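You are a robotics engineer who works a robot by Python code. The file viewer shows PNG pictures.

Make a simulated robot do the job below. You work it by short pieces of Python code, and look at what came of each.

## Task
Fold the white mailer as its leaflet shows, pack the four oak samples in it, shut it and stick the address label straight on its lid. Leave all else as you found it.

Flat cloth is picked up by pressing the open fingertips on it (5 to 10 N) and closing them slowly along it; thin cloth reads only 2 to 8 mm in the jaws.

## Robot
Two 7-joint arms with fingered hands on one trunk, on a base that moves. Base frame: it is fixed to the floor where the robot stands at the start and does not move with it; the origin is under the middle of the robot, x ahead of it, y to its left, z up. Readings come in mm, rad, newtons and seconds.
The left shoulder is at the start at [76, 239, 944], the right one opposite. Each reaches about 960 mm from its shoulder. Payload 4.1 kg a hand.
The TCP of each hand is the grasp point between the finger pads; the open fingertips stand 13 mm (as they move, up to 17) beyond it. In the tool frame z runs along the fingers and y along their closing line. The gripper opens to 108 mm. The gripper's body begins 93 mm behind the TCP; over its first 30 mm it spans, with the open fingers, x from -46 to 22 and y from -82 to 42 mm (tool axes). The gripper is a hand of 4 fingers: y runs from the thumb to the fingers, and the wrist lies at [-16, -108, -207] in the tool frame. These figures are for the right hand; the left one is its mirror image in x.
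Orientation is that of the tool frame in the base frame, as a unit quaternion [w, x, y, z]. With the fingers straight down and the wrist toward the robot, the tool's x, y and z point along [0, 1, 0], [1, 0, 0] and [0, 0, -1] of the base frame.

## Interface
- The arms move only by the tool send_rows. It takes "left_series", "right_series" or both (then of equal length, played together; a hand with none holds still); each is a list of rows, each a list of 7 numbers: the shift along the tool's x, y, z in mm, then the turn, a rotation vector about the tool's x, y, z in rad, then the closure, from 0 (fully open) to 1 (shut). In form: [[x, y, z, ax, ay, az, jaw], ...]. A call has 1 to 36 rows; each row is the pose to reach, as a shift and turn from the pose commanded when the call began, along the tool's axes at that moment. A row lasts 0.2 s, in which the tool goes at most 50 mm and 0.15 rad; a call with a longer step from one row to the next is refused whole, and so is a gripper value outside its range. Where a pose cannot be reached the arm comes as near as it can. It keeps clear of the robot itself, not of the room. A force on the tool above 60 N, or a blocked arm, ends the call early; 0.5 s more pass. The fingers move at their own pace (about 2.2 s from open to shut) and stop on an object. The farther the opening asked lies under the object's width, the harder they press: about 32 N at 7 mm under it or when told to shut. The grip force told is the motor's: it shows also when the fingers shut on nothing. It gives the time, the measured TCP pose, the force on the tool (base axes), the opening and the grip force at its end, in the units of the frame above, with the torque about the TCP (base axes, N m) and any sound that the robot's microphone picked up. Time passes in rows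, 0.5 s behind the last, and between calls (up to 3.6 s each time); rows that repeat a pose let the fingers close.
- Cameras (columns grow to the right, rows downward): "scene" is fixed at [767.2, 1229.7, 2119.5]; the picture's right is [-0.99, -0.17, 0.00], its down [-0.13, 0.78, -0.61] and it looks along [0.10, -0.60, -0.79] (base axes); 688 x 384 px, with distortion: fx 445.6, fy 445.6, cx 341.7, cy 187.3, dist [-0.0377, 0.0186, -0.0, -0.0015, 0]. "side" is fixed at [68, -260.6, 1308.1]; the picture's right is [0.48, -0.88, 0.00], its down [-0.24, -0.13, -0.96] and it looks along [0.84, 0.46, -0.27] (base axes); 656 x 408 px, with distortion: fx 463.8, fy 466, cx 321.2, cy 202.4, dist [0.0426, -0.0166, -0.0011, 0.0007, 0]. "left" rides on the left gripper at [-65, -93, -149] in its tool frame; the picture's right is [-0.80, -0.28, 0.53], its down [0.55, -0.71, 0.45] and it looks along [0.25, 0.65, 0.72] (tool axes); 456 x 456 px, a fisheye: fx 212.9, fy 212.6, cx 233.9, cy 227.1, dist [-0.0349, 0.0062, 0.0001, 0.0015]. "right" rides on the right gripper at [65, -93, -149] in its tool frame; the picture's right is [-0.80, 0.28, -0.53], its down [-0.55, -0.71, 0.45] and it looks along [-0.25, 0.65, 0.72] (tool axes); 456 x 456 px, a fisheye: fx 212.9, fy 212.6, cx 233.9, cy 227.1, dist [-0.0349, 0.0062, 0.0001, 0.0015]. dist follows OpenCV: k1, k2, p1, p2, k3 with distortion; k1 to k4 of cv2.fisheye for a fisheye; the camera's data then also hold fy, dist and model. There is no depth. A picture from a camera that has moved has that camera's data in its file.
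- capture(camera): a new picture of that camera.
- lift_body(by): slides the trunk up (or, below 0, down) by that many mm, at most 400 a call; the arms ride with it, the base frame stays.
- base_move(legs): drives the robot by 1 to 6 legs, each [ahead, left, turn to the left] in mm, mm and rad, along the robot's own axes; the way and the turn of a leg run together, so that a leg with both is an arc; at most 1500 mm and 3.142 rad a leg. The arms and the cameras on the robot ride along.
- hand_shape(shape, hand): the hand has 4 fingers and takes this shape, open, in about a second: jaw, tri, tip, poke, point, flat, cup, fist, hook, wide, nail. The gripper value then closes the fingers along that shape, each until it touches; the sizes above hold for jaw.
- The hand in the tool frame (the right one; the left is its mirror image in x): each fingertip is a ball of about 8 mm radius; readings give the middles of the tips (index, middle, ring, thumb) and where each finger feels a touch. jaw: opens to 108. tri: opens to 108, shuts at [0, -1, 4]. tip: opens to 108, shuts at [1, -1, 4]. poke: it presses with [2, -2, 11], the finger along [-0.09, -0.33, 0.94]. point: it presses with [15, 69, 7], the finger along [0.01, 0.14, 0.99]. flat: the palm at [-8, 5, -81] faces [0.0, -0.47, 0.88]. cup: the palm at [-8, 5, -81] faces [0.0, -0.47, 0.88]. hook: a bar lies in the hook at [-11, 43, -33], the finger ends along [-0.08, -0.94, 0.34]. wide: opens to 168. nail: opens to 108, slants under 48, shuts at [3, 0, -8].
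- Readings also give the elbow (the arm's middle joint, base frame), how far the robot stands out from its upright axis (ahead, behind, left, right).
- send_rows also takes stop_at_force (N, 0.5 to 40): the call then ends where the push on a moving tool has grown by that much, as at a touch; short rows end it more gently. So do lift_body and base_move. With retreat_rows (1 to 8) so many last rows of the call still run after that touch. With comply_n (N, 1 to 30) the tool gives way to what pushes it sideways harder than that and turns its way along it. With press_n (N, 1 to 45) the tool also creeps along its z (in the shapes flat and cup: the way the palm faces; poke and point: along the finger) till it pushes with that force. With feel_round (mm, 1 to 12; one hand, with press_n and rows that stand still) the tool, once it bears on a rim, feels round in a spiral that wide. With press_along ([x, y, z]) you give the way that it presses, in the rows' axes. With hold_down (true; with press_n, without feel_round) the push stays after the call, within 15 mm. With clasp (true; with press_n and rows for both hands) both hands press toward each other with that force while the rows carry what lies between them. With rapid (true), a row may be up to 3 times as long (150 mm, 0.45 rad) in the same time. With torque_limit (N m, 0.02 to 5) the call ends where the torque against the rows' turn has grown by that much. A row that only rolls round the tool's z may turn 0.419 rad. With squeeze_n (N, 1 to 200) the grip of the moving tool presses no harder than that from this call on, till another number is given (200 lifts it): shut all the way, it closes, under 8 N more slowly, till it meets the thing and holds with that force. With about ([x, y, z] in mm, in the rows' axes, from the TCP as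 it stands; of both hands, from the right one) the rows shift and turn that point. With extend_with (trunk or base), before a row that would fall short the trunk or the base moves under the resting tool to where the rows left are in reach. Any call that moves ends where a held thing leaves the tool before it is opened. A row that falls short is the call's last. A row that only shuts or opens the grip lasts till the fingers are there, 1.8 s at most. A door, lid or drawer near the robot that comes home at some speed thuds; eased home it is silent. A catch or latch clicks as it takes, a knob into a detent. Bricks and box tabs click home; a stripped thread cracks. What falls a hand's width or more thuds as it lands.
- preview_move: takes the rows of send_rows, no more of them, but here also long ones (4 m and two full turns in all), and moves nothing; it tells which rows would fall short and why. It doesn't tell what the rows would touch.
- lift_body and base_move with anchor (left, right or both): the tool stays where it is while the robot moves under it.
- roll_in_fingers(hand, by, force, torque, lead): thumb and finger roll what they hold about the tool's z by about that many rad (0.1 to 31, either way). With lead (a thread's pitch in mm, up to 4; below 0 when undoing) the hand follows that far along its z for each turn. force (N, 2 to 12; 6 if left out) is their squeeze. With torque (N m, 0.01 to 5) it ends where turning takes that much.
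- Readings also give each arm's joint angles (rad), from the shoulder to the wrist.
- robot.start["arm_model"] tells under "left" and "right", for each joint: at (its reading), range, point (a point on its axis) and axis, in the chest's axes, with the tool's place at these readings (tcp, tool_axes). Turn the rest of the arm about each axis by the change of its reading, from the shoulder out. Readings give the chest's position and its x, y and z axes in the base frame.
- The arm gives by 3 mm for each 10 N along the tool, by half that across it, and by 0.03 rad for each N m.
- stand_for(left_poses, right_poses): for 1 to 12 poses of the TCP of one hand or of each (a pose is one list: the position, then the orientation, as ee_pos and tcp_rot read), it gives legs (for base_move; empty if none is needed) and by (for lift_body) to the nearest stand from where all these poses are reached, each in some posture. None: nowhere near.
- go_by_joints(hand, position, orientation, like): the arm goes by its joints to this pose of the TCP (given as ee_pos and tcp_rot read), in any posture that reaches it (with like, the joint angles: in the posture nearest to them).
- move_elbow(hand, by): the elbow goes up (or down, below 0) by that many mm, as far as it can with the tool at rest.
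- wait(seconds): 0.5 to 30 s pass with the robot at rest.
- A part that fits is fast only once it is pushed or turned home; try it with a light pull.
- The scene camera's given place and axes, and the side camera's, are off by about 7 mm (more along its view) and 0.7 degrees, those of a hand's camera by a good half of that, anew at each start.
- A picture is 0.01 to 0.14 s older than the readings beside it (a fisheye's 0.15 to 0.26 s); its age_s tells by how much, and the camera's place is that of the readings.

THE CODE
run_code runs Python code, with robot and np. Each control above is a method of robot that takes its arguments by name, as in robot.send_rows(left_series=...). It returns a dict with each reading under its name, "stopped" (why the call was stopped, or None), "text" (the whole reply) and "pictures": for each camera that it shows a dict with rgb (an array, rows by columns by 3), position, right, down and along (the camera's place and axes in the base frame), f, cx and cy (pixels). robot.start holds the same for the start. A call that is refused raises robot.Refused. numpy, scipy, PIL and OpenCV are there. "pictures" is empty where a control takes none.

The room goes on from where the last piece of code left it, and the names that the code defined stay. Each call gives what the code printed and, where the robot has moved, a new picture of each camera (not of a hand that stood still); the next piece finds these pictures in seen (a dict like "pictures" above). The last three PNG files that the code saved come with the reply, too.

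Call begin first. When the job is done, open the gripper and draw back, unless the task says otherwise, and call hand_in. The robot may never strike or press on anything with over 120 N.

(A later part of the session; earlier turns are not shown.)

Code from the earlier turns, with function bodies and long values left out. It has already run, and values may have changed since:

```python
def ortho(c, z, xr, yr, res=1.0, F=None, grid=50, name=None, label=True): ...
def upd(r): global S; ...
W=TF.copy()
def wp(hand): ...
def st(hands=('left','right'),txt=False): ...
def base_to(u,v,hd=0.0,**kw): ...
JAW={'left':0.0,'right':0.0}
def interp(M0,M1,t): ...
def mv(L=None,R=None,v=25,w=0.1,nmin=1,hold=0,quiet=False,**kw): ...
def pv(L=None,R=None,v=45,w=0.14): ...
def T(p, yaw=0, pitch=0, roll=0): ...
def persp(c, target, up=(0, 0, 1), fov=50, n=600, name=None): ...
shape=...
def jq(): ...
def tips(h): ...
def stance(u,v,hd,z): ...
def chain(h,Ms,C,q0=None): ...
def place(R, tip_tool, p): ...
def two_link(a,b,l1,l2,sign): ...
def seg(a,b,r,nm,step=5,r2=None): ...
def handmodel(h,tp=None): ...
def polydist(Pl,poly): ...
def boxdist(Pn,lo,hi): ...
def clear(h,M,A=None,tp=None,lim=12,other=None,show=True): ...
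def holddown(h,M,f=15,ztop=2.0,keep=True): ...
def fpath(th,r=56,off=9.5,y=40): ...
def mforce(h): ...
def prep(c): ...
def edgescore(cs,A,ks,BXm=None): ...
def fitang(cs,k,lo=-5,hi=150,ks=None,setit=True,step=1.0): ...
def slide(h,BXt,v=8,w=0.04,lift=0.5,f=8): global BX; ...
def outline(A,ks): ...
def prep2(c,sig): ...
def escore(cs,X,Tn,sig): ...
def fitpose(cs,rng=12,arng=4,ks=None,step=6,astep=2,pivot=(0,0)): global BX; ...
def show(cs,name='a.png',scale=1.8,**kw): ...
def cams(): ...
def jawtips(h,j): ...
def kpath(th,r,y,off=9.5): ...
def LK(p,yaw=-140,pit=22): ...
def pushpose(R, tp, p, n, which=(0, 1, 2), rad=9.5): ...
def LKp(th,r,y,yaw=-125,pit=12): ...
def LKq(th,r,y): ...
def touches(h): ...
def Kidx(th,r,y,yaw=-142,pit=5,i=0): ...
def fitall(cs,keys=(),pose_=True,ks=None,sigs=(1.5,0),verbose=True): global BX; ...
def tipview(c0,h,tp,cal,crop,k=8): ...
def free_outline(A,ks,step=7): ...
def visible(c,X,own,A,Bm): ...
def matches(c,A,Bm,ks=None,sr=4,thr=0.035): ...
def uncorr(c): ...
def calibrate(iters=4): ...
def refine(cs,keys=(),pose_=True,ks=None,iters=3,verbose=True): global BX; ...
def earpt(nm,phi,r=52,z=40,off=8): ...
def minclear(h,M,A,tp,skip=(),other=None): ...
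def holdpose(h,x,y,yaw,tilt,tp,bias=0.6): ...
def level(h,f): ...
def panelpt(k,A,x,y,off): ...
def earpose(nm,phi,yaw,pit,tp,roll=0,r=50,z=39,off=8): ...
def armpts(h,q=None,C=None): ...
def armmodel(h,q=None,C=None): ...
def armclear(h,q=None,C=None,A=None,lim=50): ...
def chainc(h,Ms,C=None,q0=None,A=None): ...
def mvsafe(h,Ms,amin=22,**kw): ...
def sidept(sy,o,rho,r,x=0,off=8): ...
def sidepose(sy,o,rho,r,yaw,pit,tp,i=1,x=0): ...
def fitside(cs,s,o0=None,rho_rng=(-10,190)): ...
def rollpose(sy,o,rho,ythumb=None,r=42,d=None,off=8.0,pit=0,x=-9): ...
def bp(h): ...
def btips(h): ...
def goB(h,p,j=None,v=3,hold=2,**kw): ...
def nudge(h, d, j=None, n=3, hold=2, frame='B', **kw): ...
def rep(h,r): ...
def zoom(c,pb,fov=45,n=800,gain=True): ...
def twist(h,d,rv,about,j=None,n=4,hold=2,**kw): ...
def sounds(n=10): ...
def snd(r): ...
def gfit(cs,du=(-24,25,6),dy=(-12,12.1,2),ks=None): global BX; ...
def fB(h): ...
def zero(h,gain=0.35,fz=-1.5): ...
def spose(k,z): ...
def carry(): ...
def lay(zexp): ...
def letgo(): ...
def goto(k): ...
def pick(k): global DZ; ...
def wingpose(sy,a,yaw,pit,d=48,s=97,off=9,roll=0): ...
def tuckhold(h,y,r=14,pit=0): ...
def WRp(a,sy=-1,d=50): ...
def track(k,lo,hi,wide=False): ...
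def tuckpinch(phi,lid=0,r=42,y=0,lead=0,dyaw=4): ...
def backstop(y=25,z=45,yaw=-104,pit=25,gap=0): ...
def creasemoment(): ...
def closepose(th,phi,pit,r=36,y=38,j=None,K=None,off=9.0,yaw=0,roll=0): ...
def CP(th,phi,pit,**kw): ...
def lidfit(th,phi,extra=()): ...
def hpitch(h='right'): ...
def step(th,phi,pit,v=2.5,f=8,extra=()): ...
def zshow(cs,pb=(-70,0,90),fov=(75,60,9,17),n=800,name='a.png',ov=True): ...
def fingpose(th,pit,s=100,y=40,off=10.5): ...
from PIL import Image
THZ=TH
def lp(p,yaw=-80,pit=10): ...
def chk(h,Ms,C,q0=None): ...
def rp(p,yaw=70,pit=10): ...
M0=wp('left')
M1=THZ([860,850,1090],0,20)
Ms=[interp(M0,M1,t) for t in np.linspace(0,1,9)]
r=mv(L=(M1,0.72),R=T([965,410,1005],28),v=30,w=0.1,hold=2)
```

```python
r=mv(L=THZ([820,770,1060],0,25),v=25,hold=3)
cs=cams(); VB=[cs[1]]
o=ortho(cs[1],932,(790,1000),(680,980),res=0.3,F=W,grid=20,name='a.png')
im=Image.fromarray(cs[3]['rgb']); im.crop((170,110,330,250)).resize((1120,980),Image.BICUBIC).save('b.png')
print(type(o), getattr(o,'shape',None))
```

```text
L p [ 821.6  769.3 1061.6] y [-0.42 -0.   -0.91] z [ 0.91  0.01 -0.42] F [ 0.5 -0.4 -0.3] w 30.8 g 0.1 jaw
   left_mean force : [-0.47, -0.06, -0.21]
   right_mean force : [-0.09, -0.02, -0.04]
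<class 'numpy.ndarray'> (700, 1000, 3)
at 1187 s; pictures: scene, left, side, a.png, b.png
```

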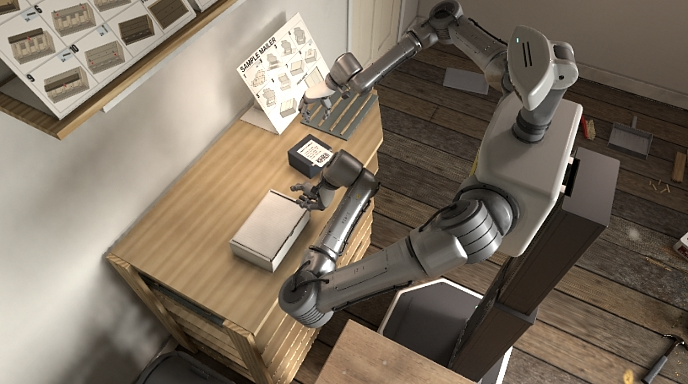

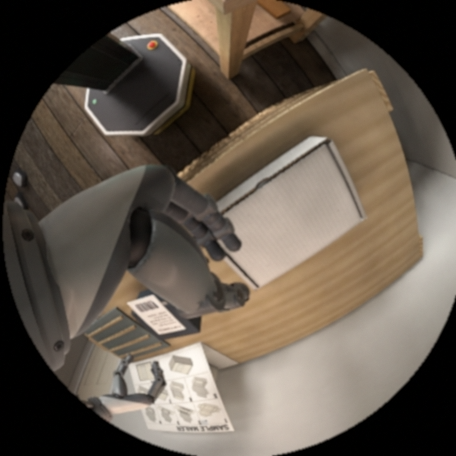

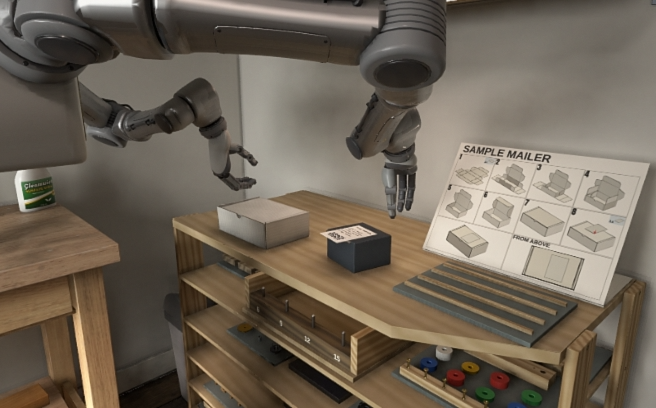

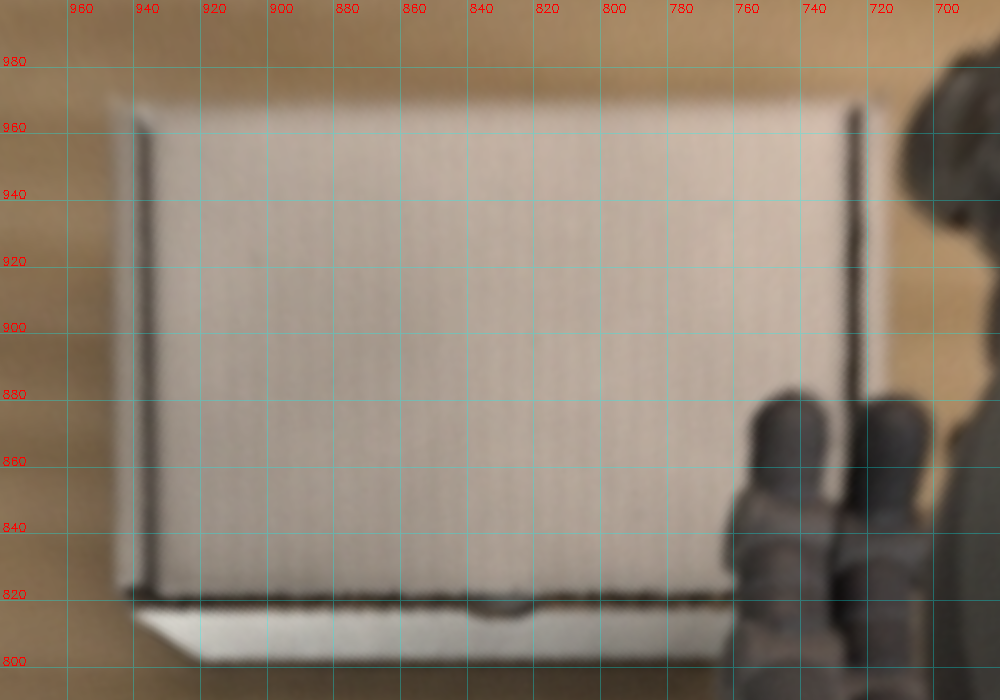

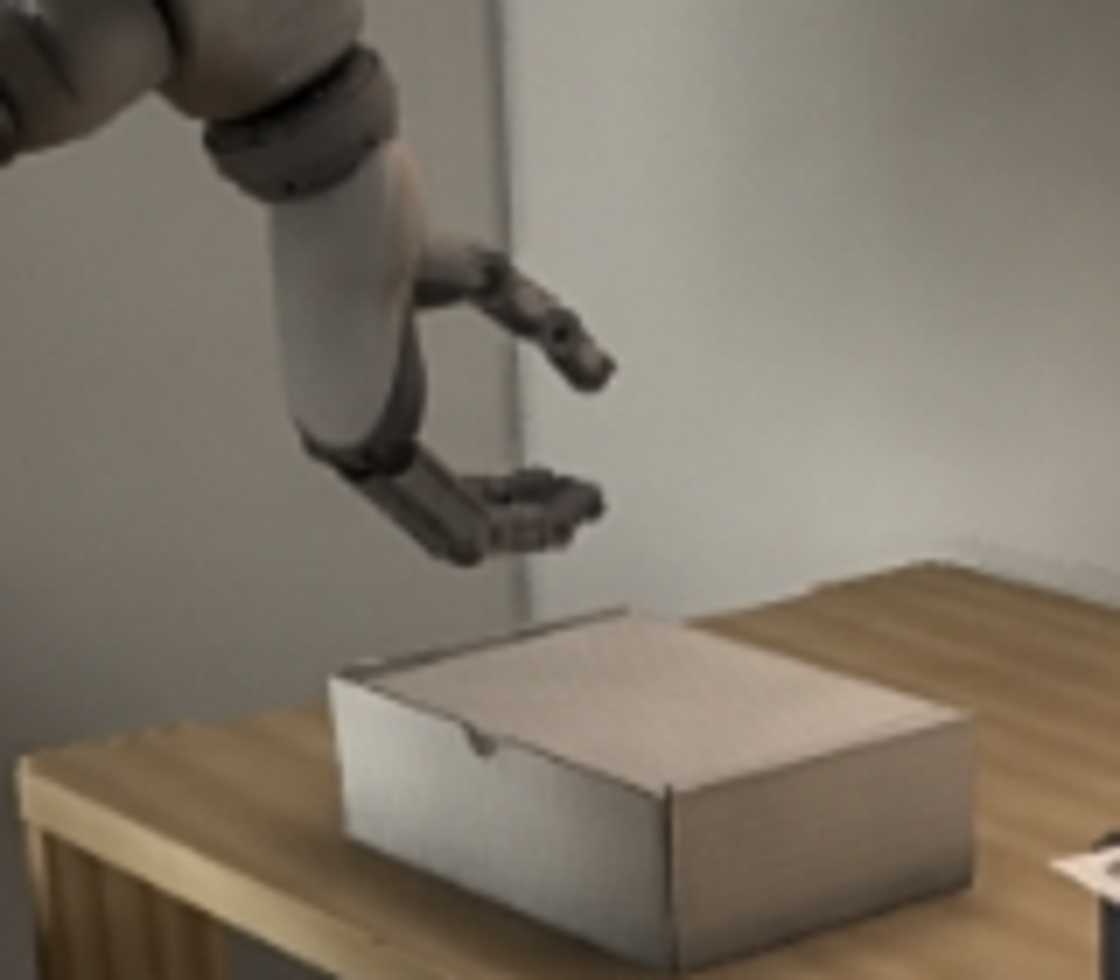

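```python
dl=np.array([np.cos(np.radians(-12)),np.sin(np.radians(-12)),0]); mid=np.array([862,517.5,933.])
Ms=[THZ([810,620,1050],-8,15),THZ(mid-40*dl+[0,0,60],-12,8),THZ(mid-32*dl,-12,5)]
print(pv(L=Ms)['text'])
r=mv(L=Ms[:2],v=25)
r=mv(L=Ms[2],v=12,hold=3,stop_at_force=6)
jq(); print(np.round(tips('left'))); print(armclear('left'))
cs=cams()
a=ortho(cs[0],932,(810,1020),(420,600),res=0.3,F=W,grid=20)
b=ortho(cs[1],932,(810,1020),(420,600),res=0.3,F=W,grid=20)
Image.fromarray(np.hstack([a,b])).save('a.png')
im=Image.fromarray(cs[3]['rgb']); im.crop((240,170,400,290)).resize((1120,840),Image.BICUBIC).save('b.png')
```

```text
every row is in reach
left fingertips at the last pose, as now bent (base frame): [[958.0, 249.0, 908.0], [948.0, 234.0, 908.0], [935.0, 220.0, 908.0], [955.0, 240.0, 954.0]]
every row is in reach
left fingertips at the last pose, as now bent (base frame): [[958.0, 249.0, 908.0], [948.0, 234.0, 908.0], [935.0, 220.0, 908.0], [955.0, 240.0, 954.0]]
L p [821.7 526.2 991.6] y [-0.14  0.03 -0.99] z [ 0.97 -0.21 -0.14] F [-0.7 -0.1 -0.4] w 30.8 g 0.1 jaw
L p [829.2 524.3 932.2] y [-0.08  0.02 -1.  ] z [ 0.97 -0.21 -0.08] F [-0.2  0.4 -0.9] w 30.8 g 0.0 jaw
   left_mean force : [0.03, -0.28, -0.22]
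   right_mean force : [0.06, -0.25, -0.23]
left [ 0.81  0.2  -1.58  1.61 -0.09 -1.37 -1.47] elbow [ 607.  885. 1102.]
right [ 1.23  1.02 -1.62  1.7   0.91 -0.55  0.85] elbow [ 621.  151. 1343.]
chest [ 251.  635. 1365.]
[[834. 531. 909.]
 [829. 514. 909.]
 [821. 497. 909.]
 [833. 522. 954.]]
{}
at 1193 s; pictures: scene, left, side, a.png, b.png
```

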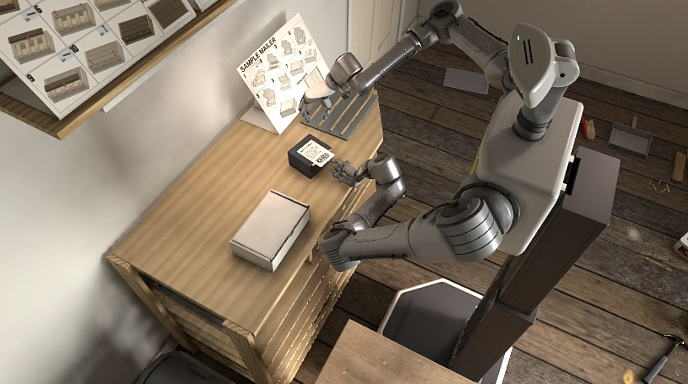

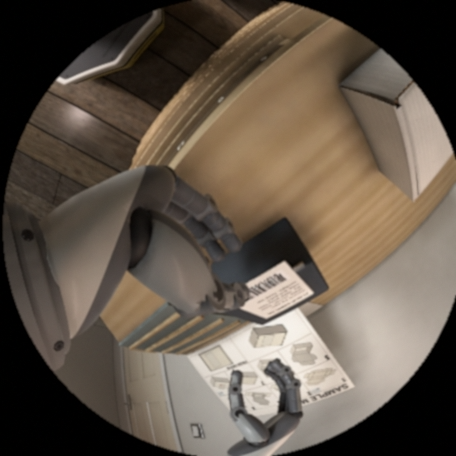

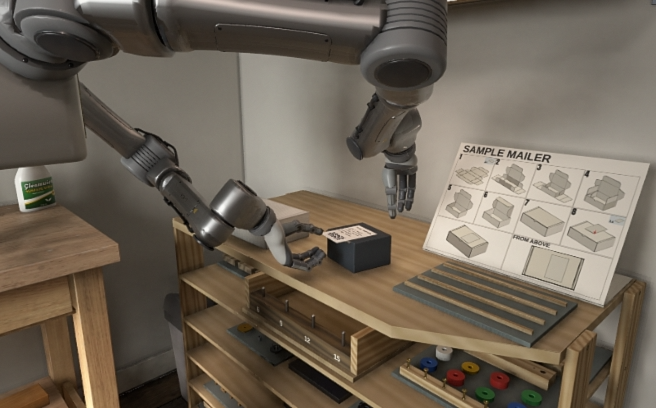

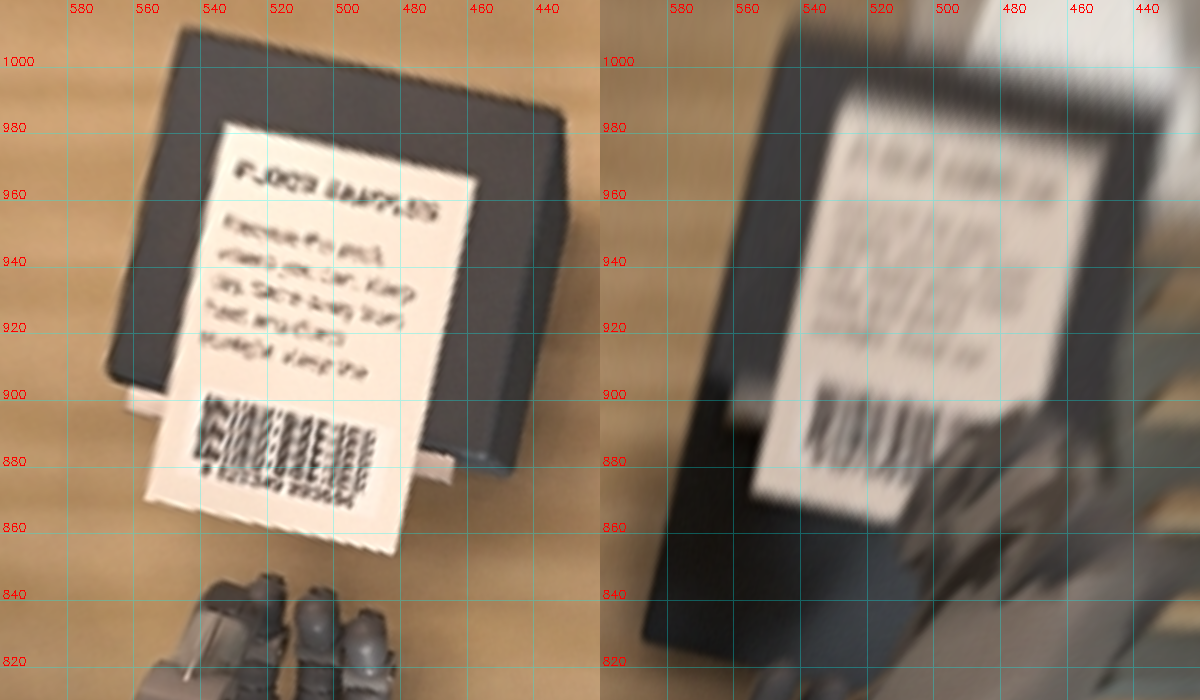

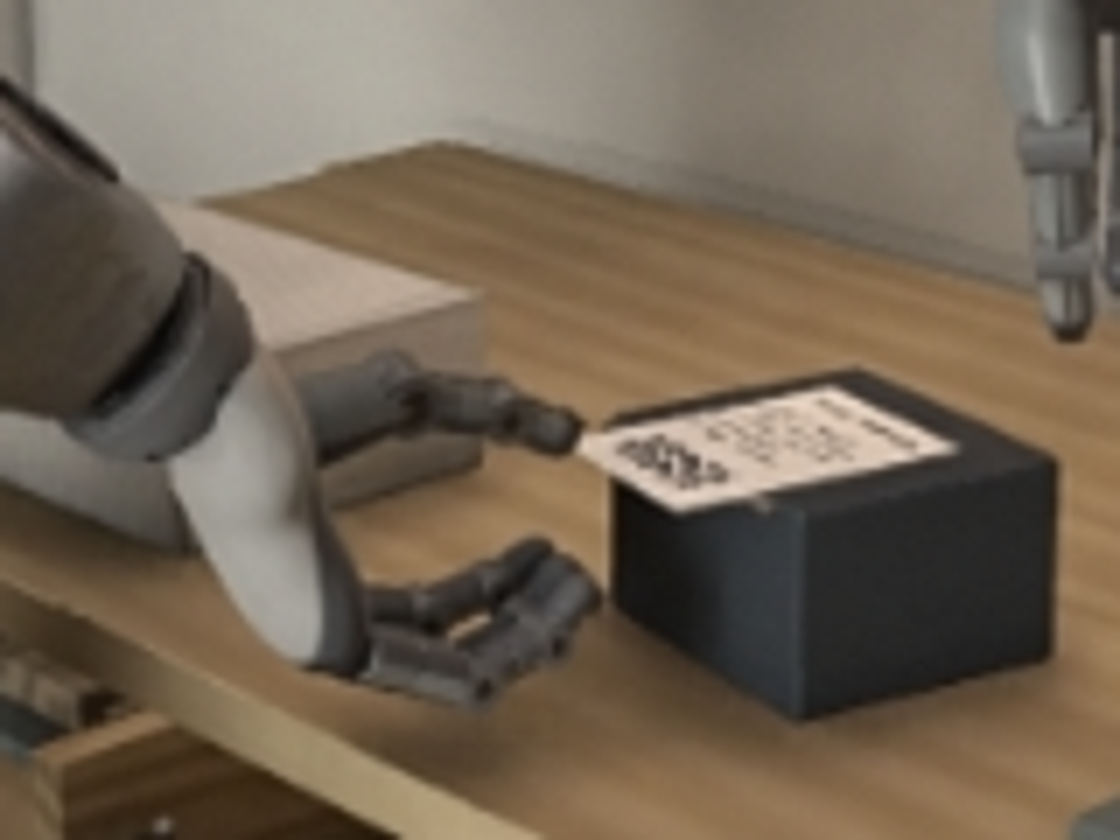

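```python
MP=THZ(mid+6.0*dl+[0,0.5,0.5],-12,5)
r=mv(L=MP,v=6,hold=2,stop_at_force=3)
r=mv(L=(MP,0.86),nmin=4,hold=3)
print(np.round(tips('left'),1), [k for k in r if 'touch' in k], r.get('heard'))
cs=cams()
a=ortho(cs[0],933,(810,1020),(420,600),res=0.3,F=W,grid=20)
b=persp(cs[1],[875,515,933],fov=45,n=700)['rgb']
Image.fromarray(np.hstack([a,b])).save('a.png')
im=Image.fromarray(cs[3]['rgb']); im.crop((280,200,400,290)).resize((1120,840),Image.BICUBIC).save('b.png')
```

```text
L p [869.2 517.1 933.3] y [-0.08  0.02 -1.  ] z [ 0.97 -0.21 -0.08] F [-0.   0.7  0.4] w 30.8 g 0.1 jaw
   left_mean force : [-0.15, 0.06, -0.07]
   right_mean force : [0.12, -0.01, 0.3]
L p [868.1 517.7 933.3] y [-0.09  0.02 -1.  ] z [ 0.97 -0.2  -0.09] F [-0.6  0.3 -0.4] w 14.1 g 0.0 jaw
   left_mean force : [0.07, 0.03, 0.05]
   right_mean force : [-0.31, -0.09, 0.35]
[[872.4 525.3 918.2]
 [868.1 507.6 917.6]
 [860.7 492.4 916.9]
 [872.  516.8 948.8]] [] None
at 1198 s; pictures: scene, left, side, a.png, b.png
```

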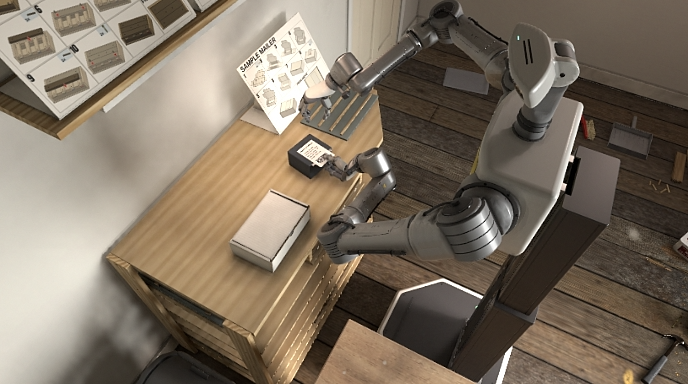

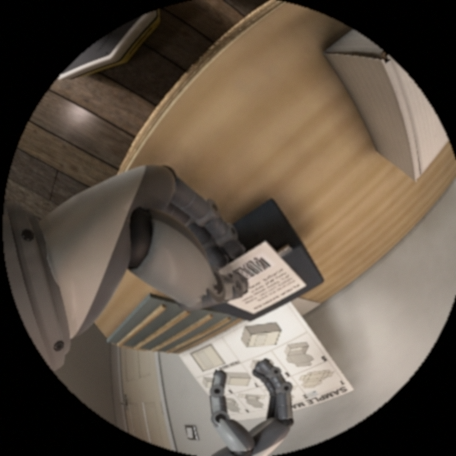

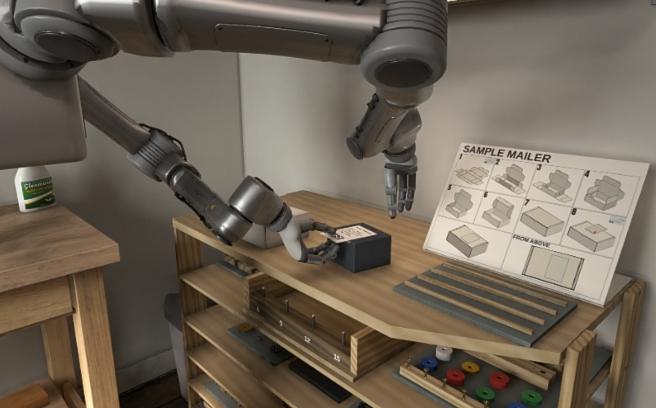

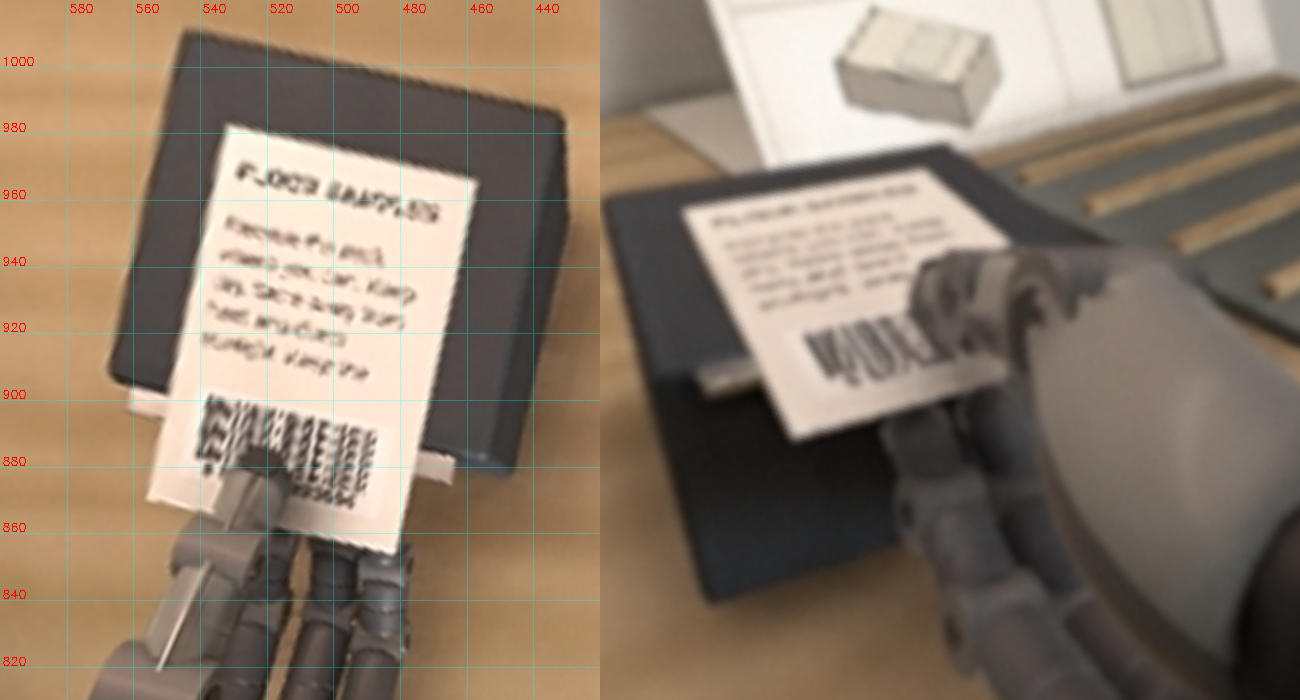

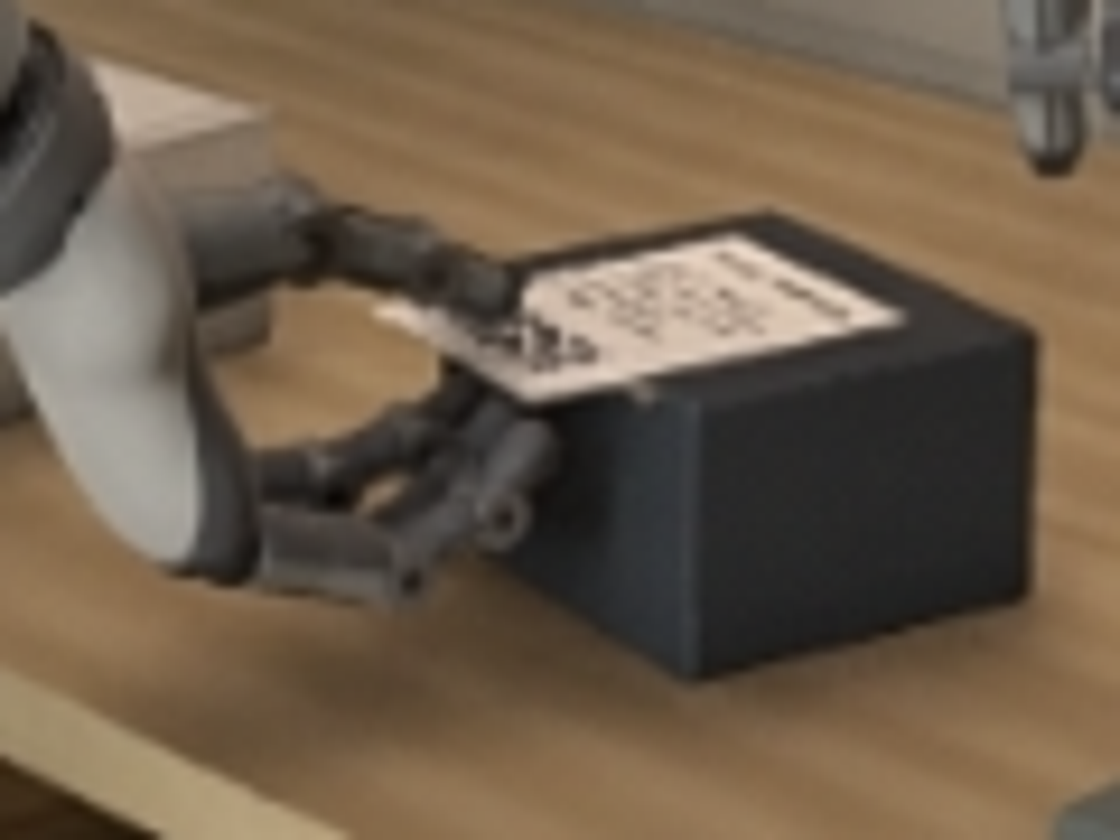

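```python
rows=[[0,0,0,0,0,0,j] for j in (0.89,0.92,0.95,0.98,1.0,1.0,1.0,1.0)]
r=robot.send_rows(left_series=rows,squeeze_n=15); upd(r); JAW['left']=1.0
rep('left',r); print(r['text'][:900])
print(np.round(tips('left'),1))
cs=cams()
a=ortho(cs[0],933,(810,1020),(420,600),res=0.3,F=W,grid=20)
b=persp(cs[1],[875,515,933],fov=45,n=700)['rgb']
Image.fromarray(np.hstack([a,b])).save('a.png')
im=Image.fromarray(cs[3]['rgb']); im.crop((280,200,400,290)).resize((1120,840),Image.BICUBIC).save('b.png')
```

```text
L [ -41.9 -314.2   74.7] w 3.8 F [0.1 0.4 3.6] stop None touch [[-37.9, -308.5, 75.1], [-42.2, -324.2, 73.3], [-48.8, -341.0, 74.4], [-39.7, -314.0, 75.5]]
clock: 1201.0
left_ee_pos: [985.2, 223.5, 935.7]
left_tcp_rot: [0.337, -0.368, 0.639, -0.586]
left_force: [0.2, 0.4, 3.6]
left_mean force: [0.62, -0.58, 1.98]
left_moment: [0.03, -0.03, 0.02]
left_width: 3.8
left_grip_force: 15.2
left_shape: jaw
left_fingertips: [[-7.5, 5.6, 2.0], [9.6, 5.4, 2.3], [27.6, 5.4, 0.2], [-1.0, -5.5, 1.9]]
left_touch: [[-6.5, -0.6, 2.4], [9.7, 1.2, 2.3], [27.7, 0.3, 0.0], [-0.8, -1.0, 2.0]]
left_joint angles: [0.852, 0.183, -1.553, 1.524, -0.033, -1.29, -1.494]
left_elbow: [854.5, 639.3, 1113.3]
right_ee_pos: [1045.5, 91.2, 1007.0]
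right_tcp_rot: [0.001, 0.642, 0.767, -0.001]
right_force: [-0.1, 0.1, 0.2]
right_mean force: [0.04, -0.18, 0.08]
right_moment: [0.0, 0.02, -0.01]
right_width: 42.8
right_grip_force: 0.1
right_shape: jaw
right_fingertips: [[8.1, 29.1, 5.2], [-9.6, 30.1, 5.2], [-27.5, 29.8, -0.1], [-1.5, -29.3, 3.2]]
right_joint angles: [1.225, 1.023,
[[871.  524.  929.9]
 [867.7 507.2 930.1]
 [861.8 490.1 930.3]
 [870.4 517.5 941. ]]
at 1201 s; pictures: scene, left, side, a.png, b.png
```

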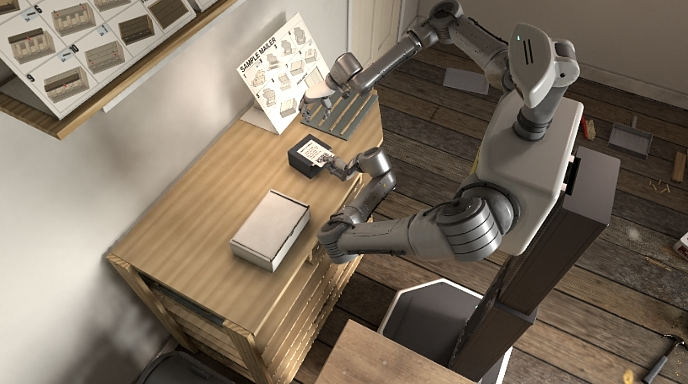

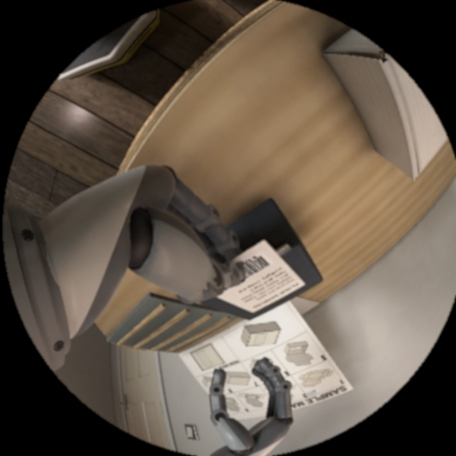

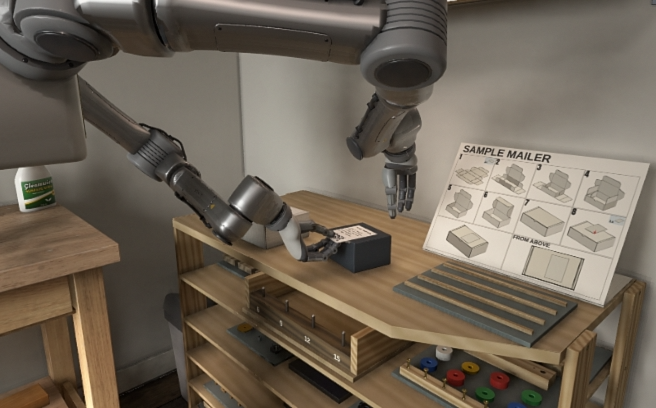

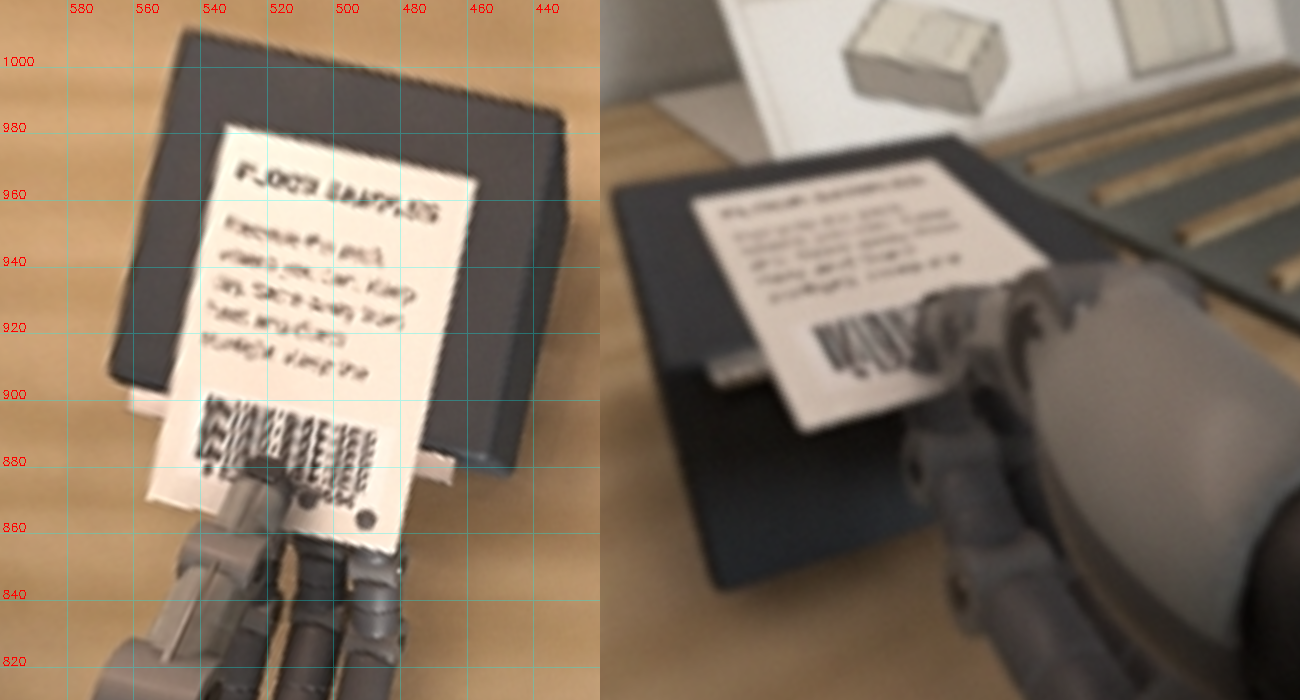

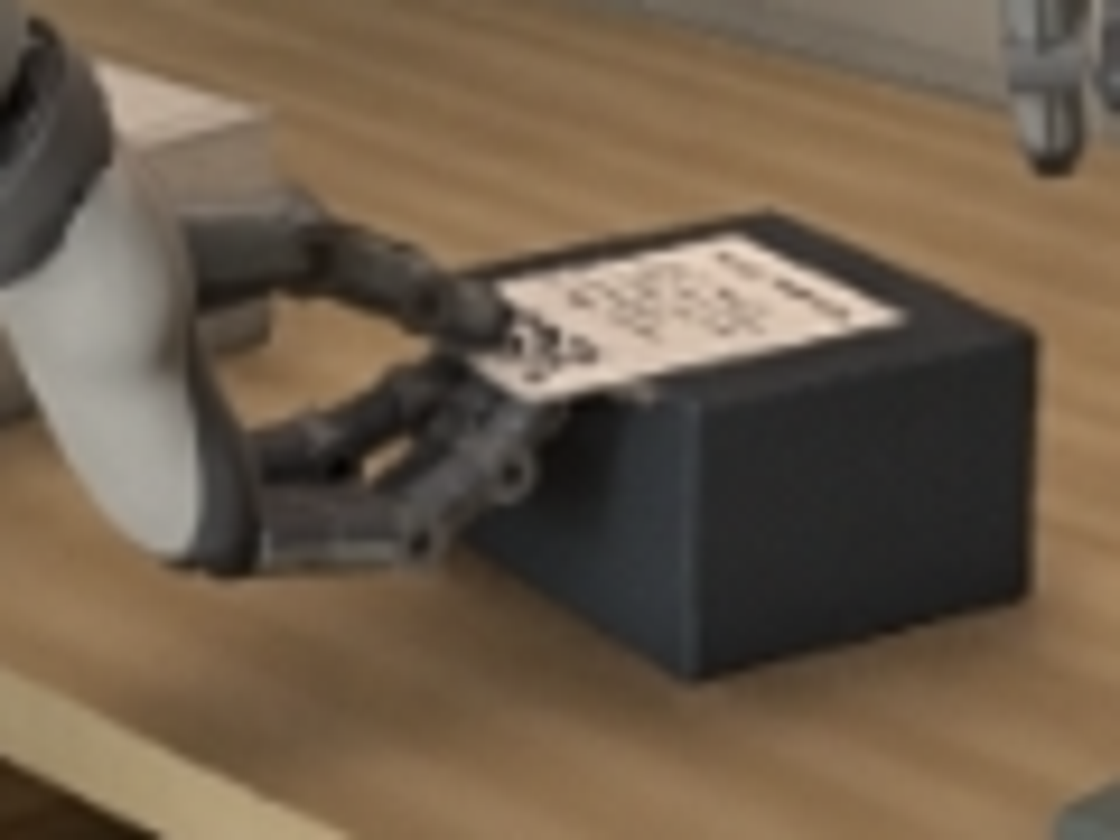

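```python
def lstat(r):
    print('p',np.round(wp('left')[:3,3],1),'F',np.round(mforce('left'),2),'M',r['left_moment'],'w',r['left_width'],'g',r['left_grip_force'],'tips',r['left_fingertips'],'stop',r['stopped'],r.get('heard'))
r=robot.wait(seconds=0.6); upd(r); lstat(r)
for k in range(4):
    # tool -y is up
    rows=[[0,-1.5,-0.1,0,0,0,1],[0,-3,-0.25,0,0,0,1],[0,-3,-0.25,0,0,0,1],[0,-3,-0.25,0,0,0,1],[0,-3,-0.25,0,0,0,1]]
    r=robot.send_rows(left_series=rows); upd(r); lstat(r)
    if abs(mforce('left')[2])>7: break
cs=cams()
a=ortho(cs[0],933,(810,1020),(420,600),res=0.3,F=W,grid=20)
b=persp(cs[1],[875,515,933],fov=45,n=700)['rgb']
Image.fromarray(np.hstack([a,b])).save('a.png')
im=Image.fromarray(cs[3]['rgb']); im.crop((280,200,400,290)).resize((1120,840),Image.BICUBIC).save('b.png')
```

```text
p [867.9 517.  935.7] F [ 0.72 -0.66  3.08] M [0.05, 0.01, 0.04] w 3.8 g 15.4 tips [[-7.5, 5.6, 2.0], [9.6, 5.4, 2.3], [27.6, 5.4, 0.2], [-1.0, -5.5, 1.9]] stop None None
p [867.9 517.8 936.7] F [ 0.02 -0.04  0.25] M [0.05, 0.03, -0.03] w 3.3 g 15.1 tips [[-8.7, 6.7, 3.0], [9.6, 5.4, 2.3], [27.6, 5.4, 0.2], [-1.4, -5.8, 2.2]] stop None None
p [867.1 516.7 940.5] F [ 0.13 -0.02  0.35] M [0.0, 0.0, 0.0] w 2.7 g 14.5 tips [[-6.5, 5.8, 2.8], [9.2, 5.8, 3.2], [26.5, 4.1, 1.1], [-1.4, -5.8, 2.2]] stop None None
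p [867.5 518.1 943.5] F [-0.16  0.17 -0.08] M [0.0, -0.01, 0.0] w 0.6 g 15.3 tips [[-9.5, 5.2, 3.6], [9.2, 5.8, 3.2], [26.6, 5.6, 1.1], [-1.5, -5.9, 2.3]] stop None None
p [867.3 517.5 945.9] F [ 0.14 -0.2   0.  ] M [-0.02, 0.01, -0.03] w 1.0 g 15.4 tips [[-7.5, 4.7, 2.7], [9.4, 6.2, 2.5], [28.1, 4.7, 0.2], [-2.2, -6.1, 1.2]] stop None None
at 1217 s; pictures: scene, left, side, a.png, b.png
```

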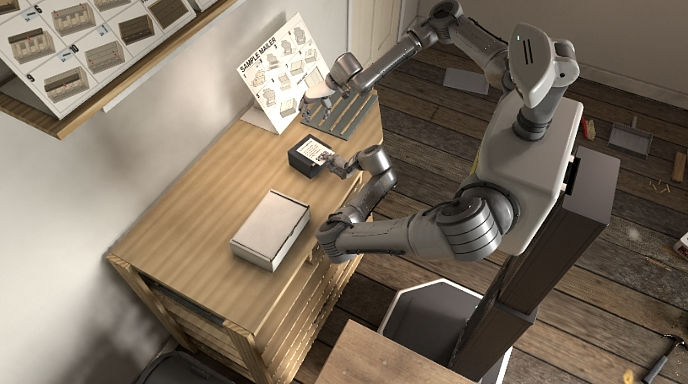

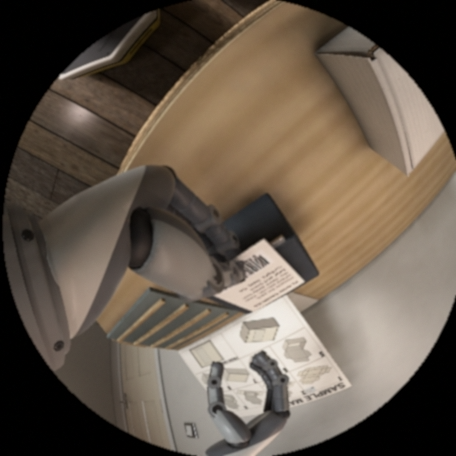

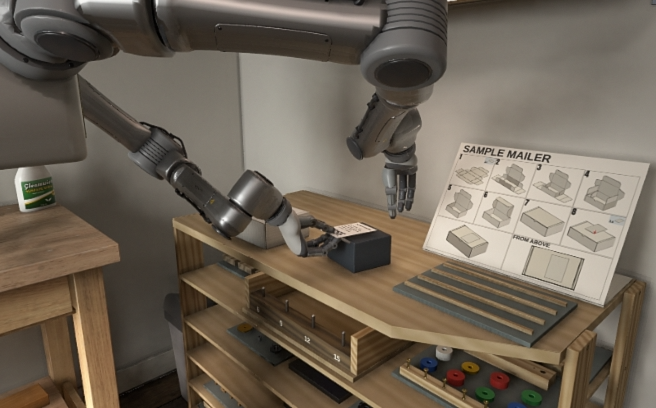

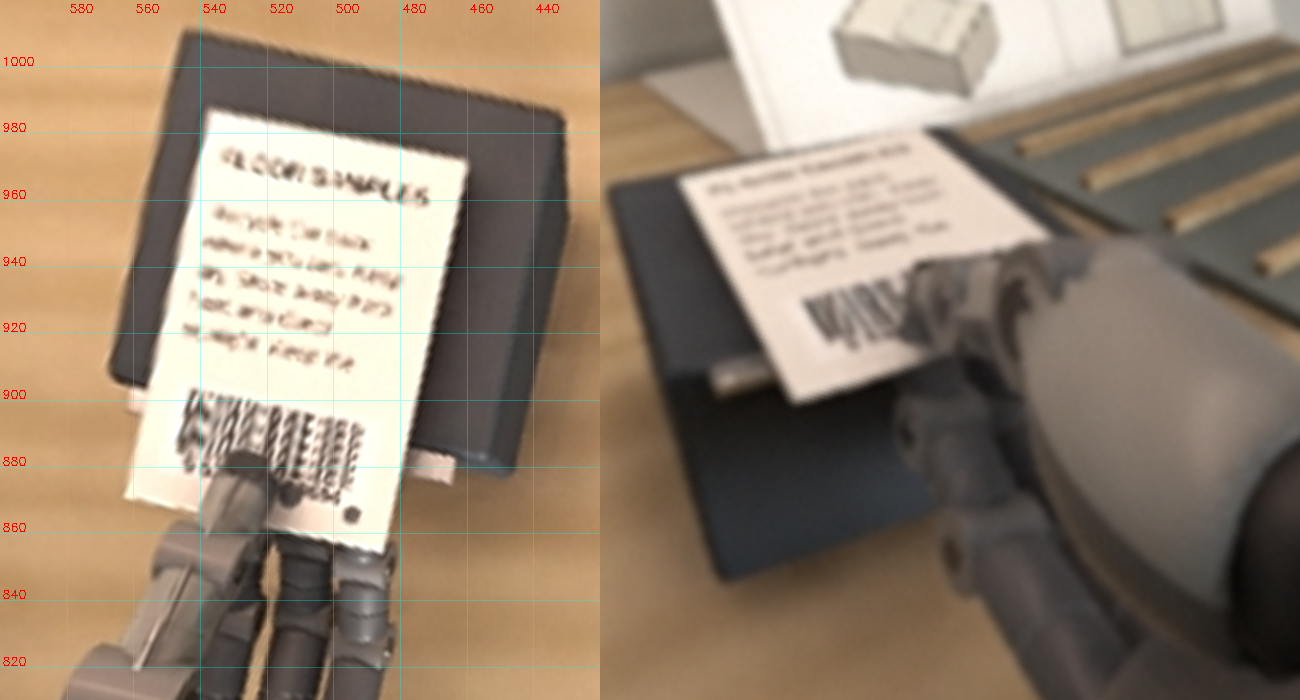

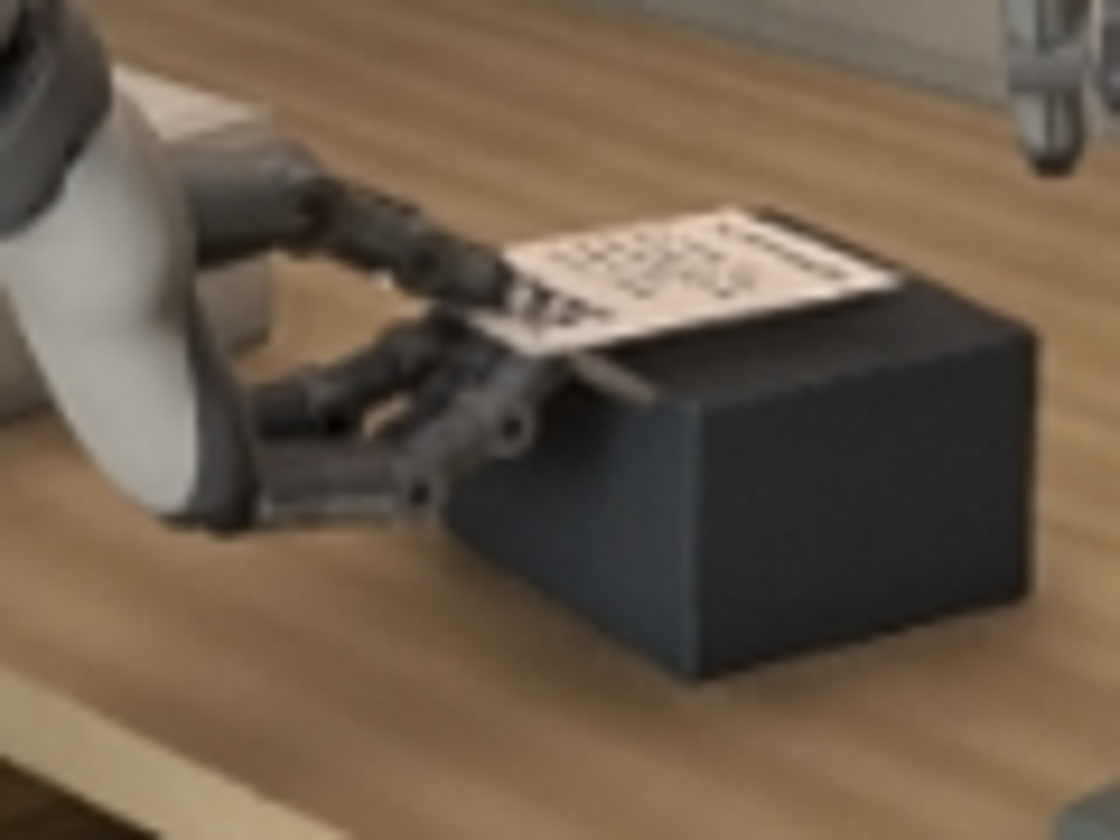

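```python
p0=wp('left')[:3,3]
r=mv(L=(THZ(p0+[-5,0,50],-12,5),1.0),v=10)
csA=cams(); MA=wp('left').copy()
r=mv(L=[(THZ([852,660,1015],-6,12),1.0),(THZ([848,810,1010],0.3,20),1.0)],v=18,w=0.06,hold=1)
lstat(r)
shape('right','point')
r=mv(R=[rp([990,560,1040],45,0),rp([985,790,1020],70,-5)],v=25,hold=2)
jq()
cs=cams()
Image.fromarray(persp(cs[0],[895,815,945],fov=70,n=900)['rgb']).save('a.png')
im=Image.fromarray(cs[3]['rgb']); im.crop((180,140,340,260)).resize((1120,840),Image.BICUBIC).save('b.png')
```

```text
L p [863.6 517.1 996.6] y [-0.09  0.02 -1.  ] z [ 0.97 -0.21 -0.09] F [ 0.1 -0.6 -0.2] w 2.2 g 14.8 jaw
   left_touch : [[-8.2, -0.5, 3.2], [8.7, -1.0, 2.9], [27.7, -1.1, 0.8], [-1.1, -0.6, 1.9]]
L p [ 845.5  810.  1010. ] y [-0.34 -0.   -0.94] z [ 0.94  0.   -0.34] F [-1.2  0.1 -0.5] w 1.1 g 15.3 jaw
   left_touch : [[-7.9, -0.2, 2.1], [10.1, -0.2, 2.7], [28.0, -0.9, 1.2], [-1.0, -1.0, 3.3]]
  off target left 2.5 0.004
p [ 845.5  810.  1010. ] F [-0.24 -0.1  -0.04] M [-0.01, -0.01, 0.02] w 1.1 g 15.3 tips [[-7.5, 4.7, 2.7], [9.9, 6.0, 2.9], [27.6, 4.5, 1.2], [-1.4, -6.3, 2.0]] stop None None
R p [ 976.6  722.  1025.3] y [ 0.34  0.94 -0.08] z [-0.03 -0.08 -1.  ] F [-0.2  1.3 -0.3] w 0.0 g 0.1 point
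   left_mean force : [0.17, -0.1, 0.01]
   left_touch : [[-8.9, -0.1, 3.1], [10.0, -0.1, 2.7], [27.6, -1.2, 1.1], [-0.5, -0.7, 2.8]]
   right_mean force : [0.1, -0.05, -0.1]
left [ 0.73  0.86 -1.26  2.21  0.34 -1.46 -1.62] elbow [ 569. 1114. 1186.]
right [ 1.48  0.35 -1.57  1.14  1.75 -0.72 -0.22] elbow [ 717.  403. 1349.]
chest [ 251.  639. 1366.]
at 1229 s; pictures: scene, right, left, side, a.png, b.png
```

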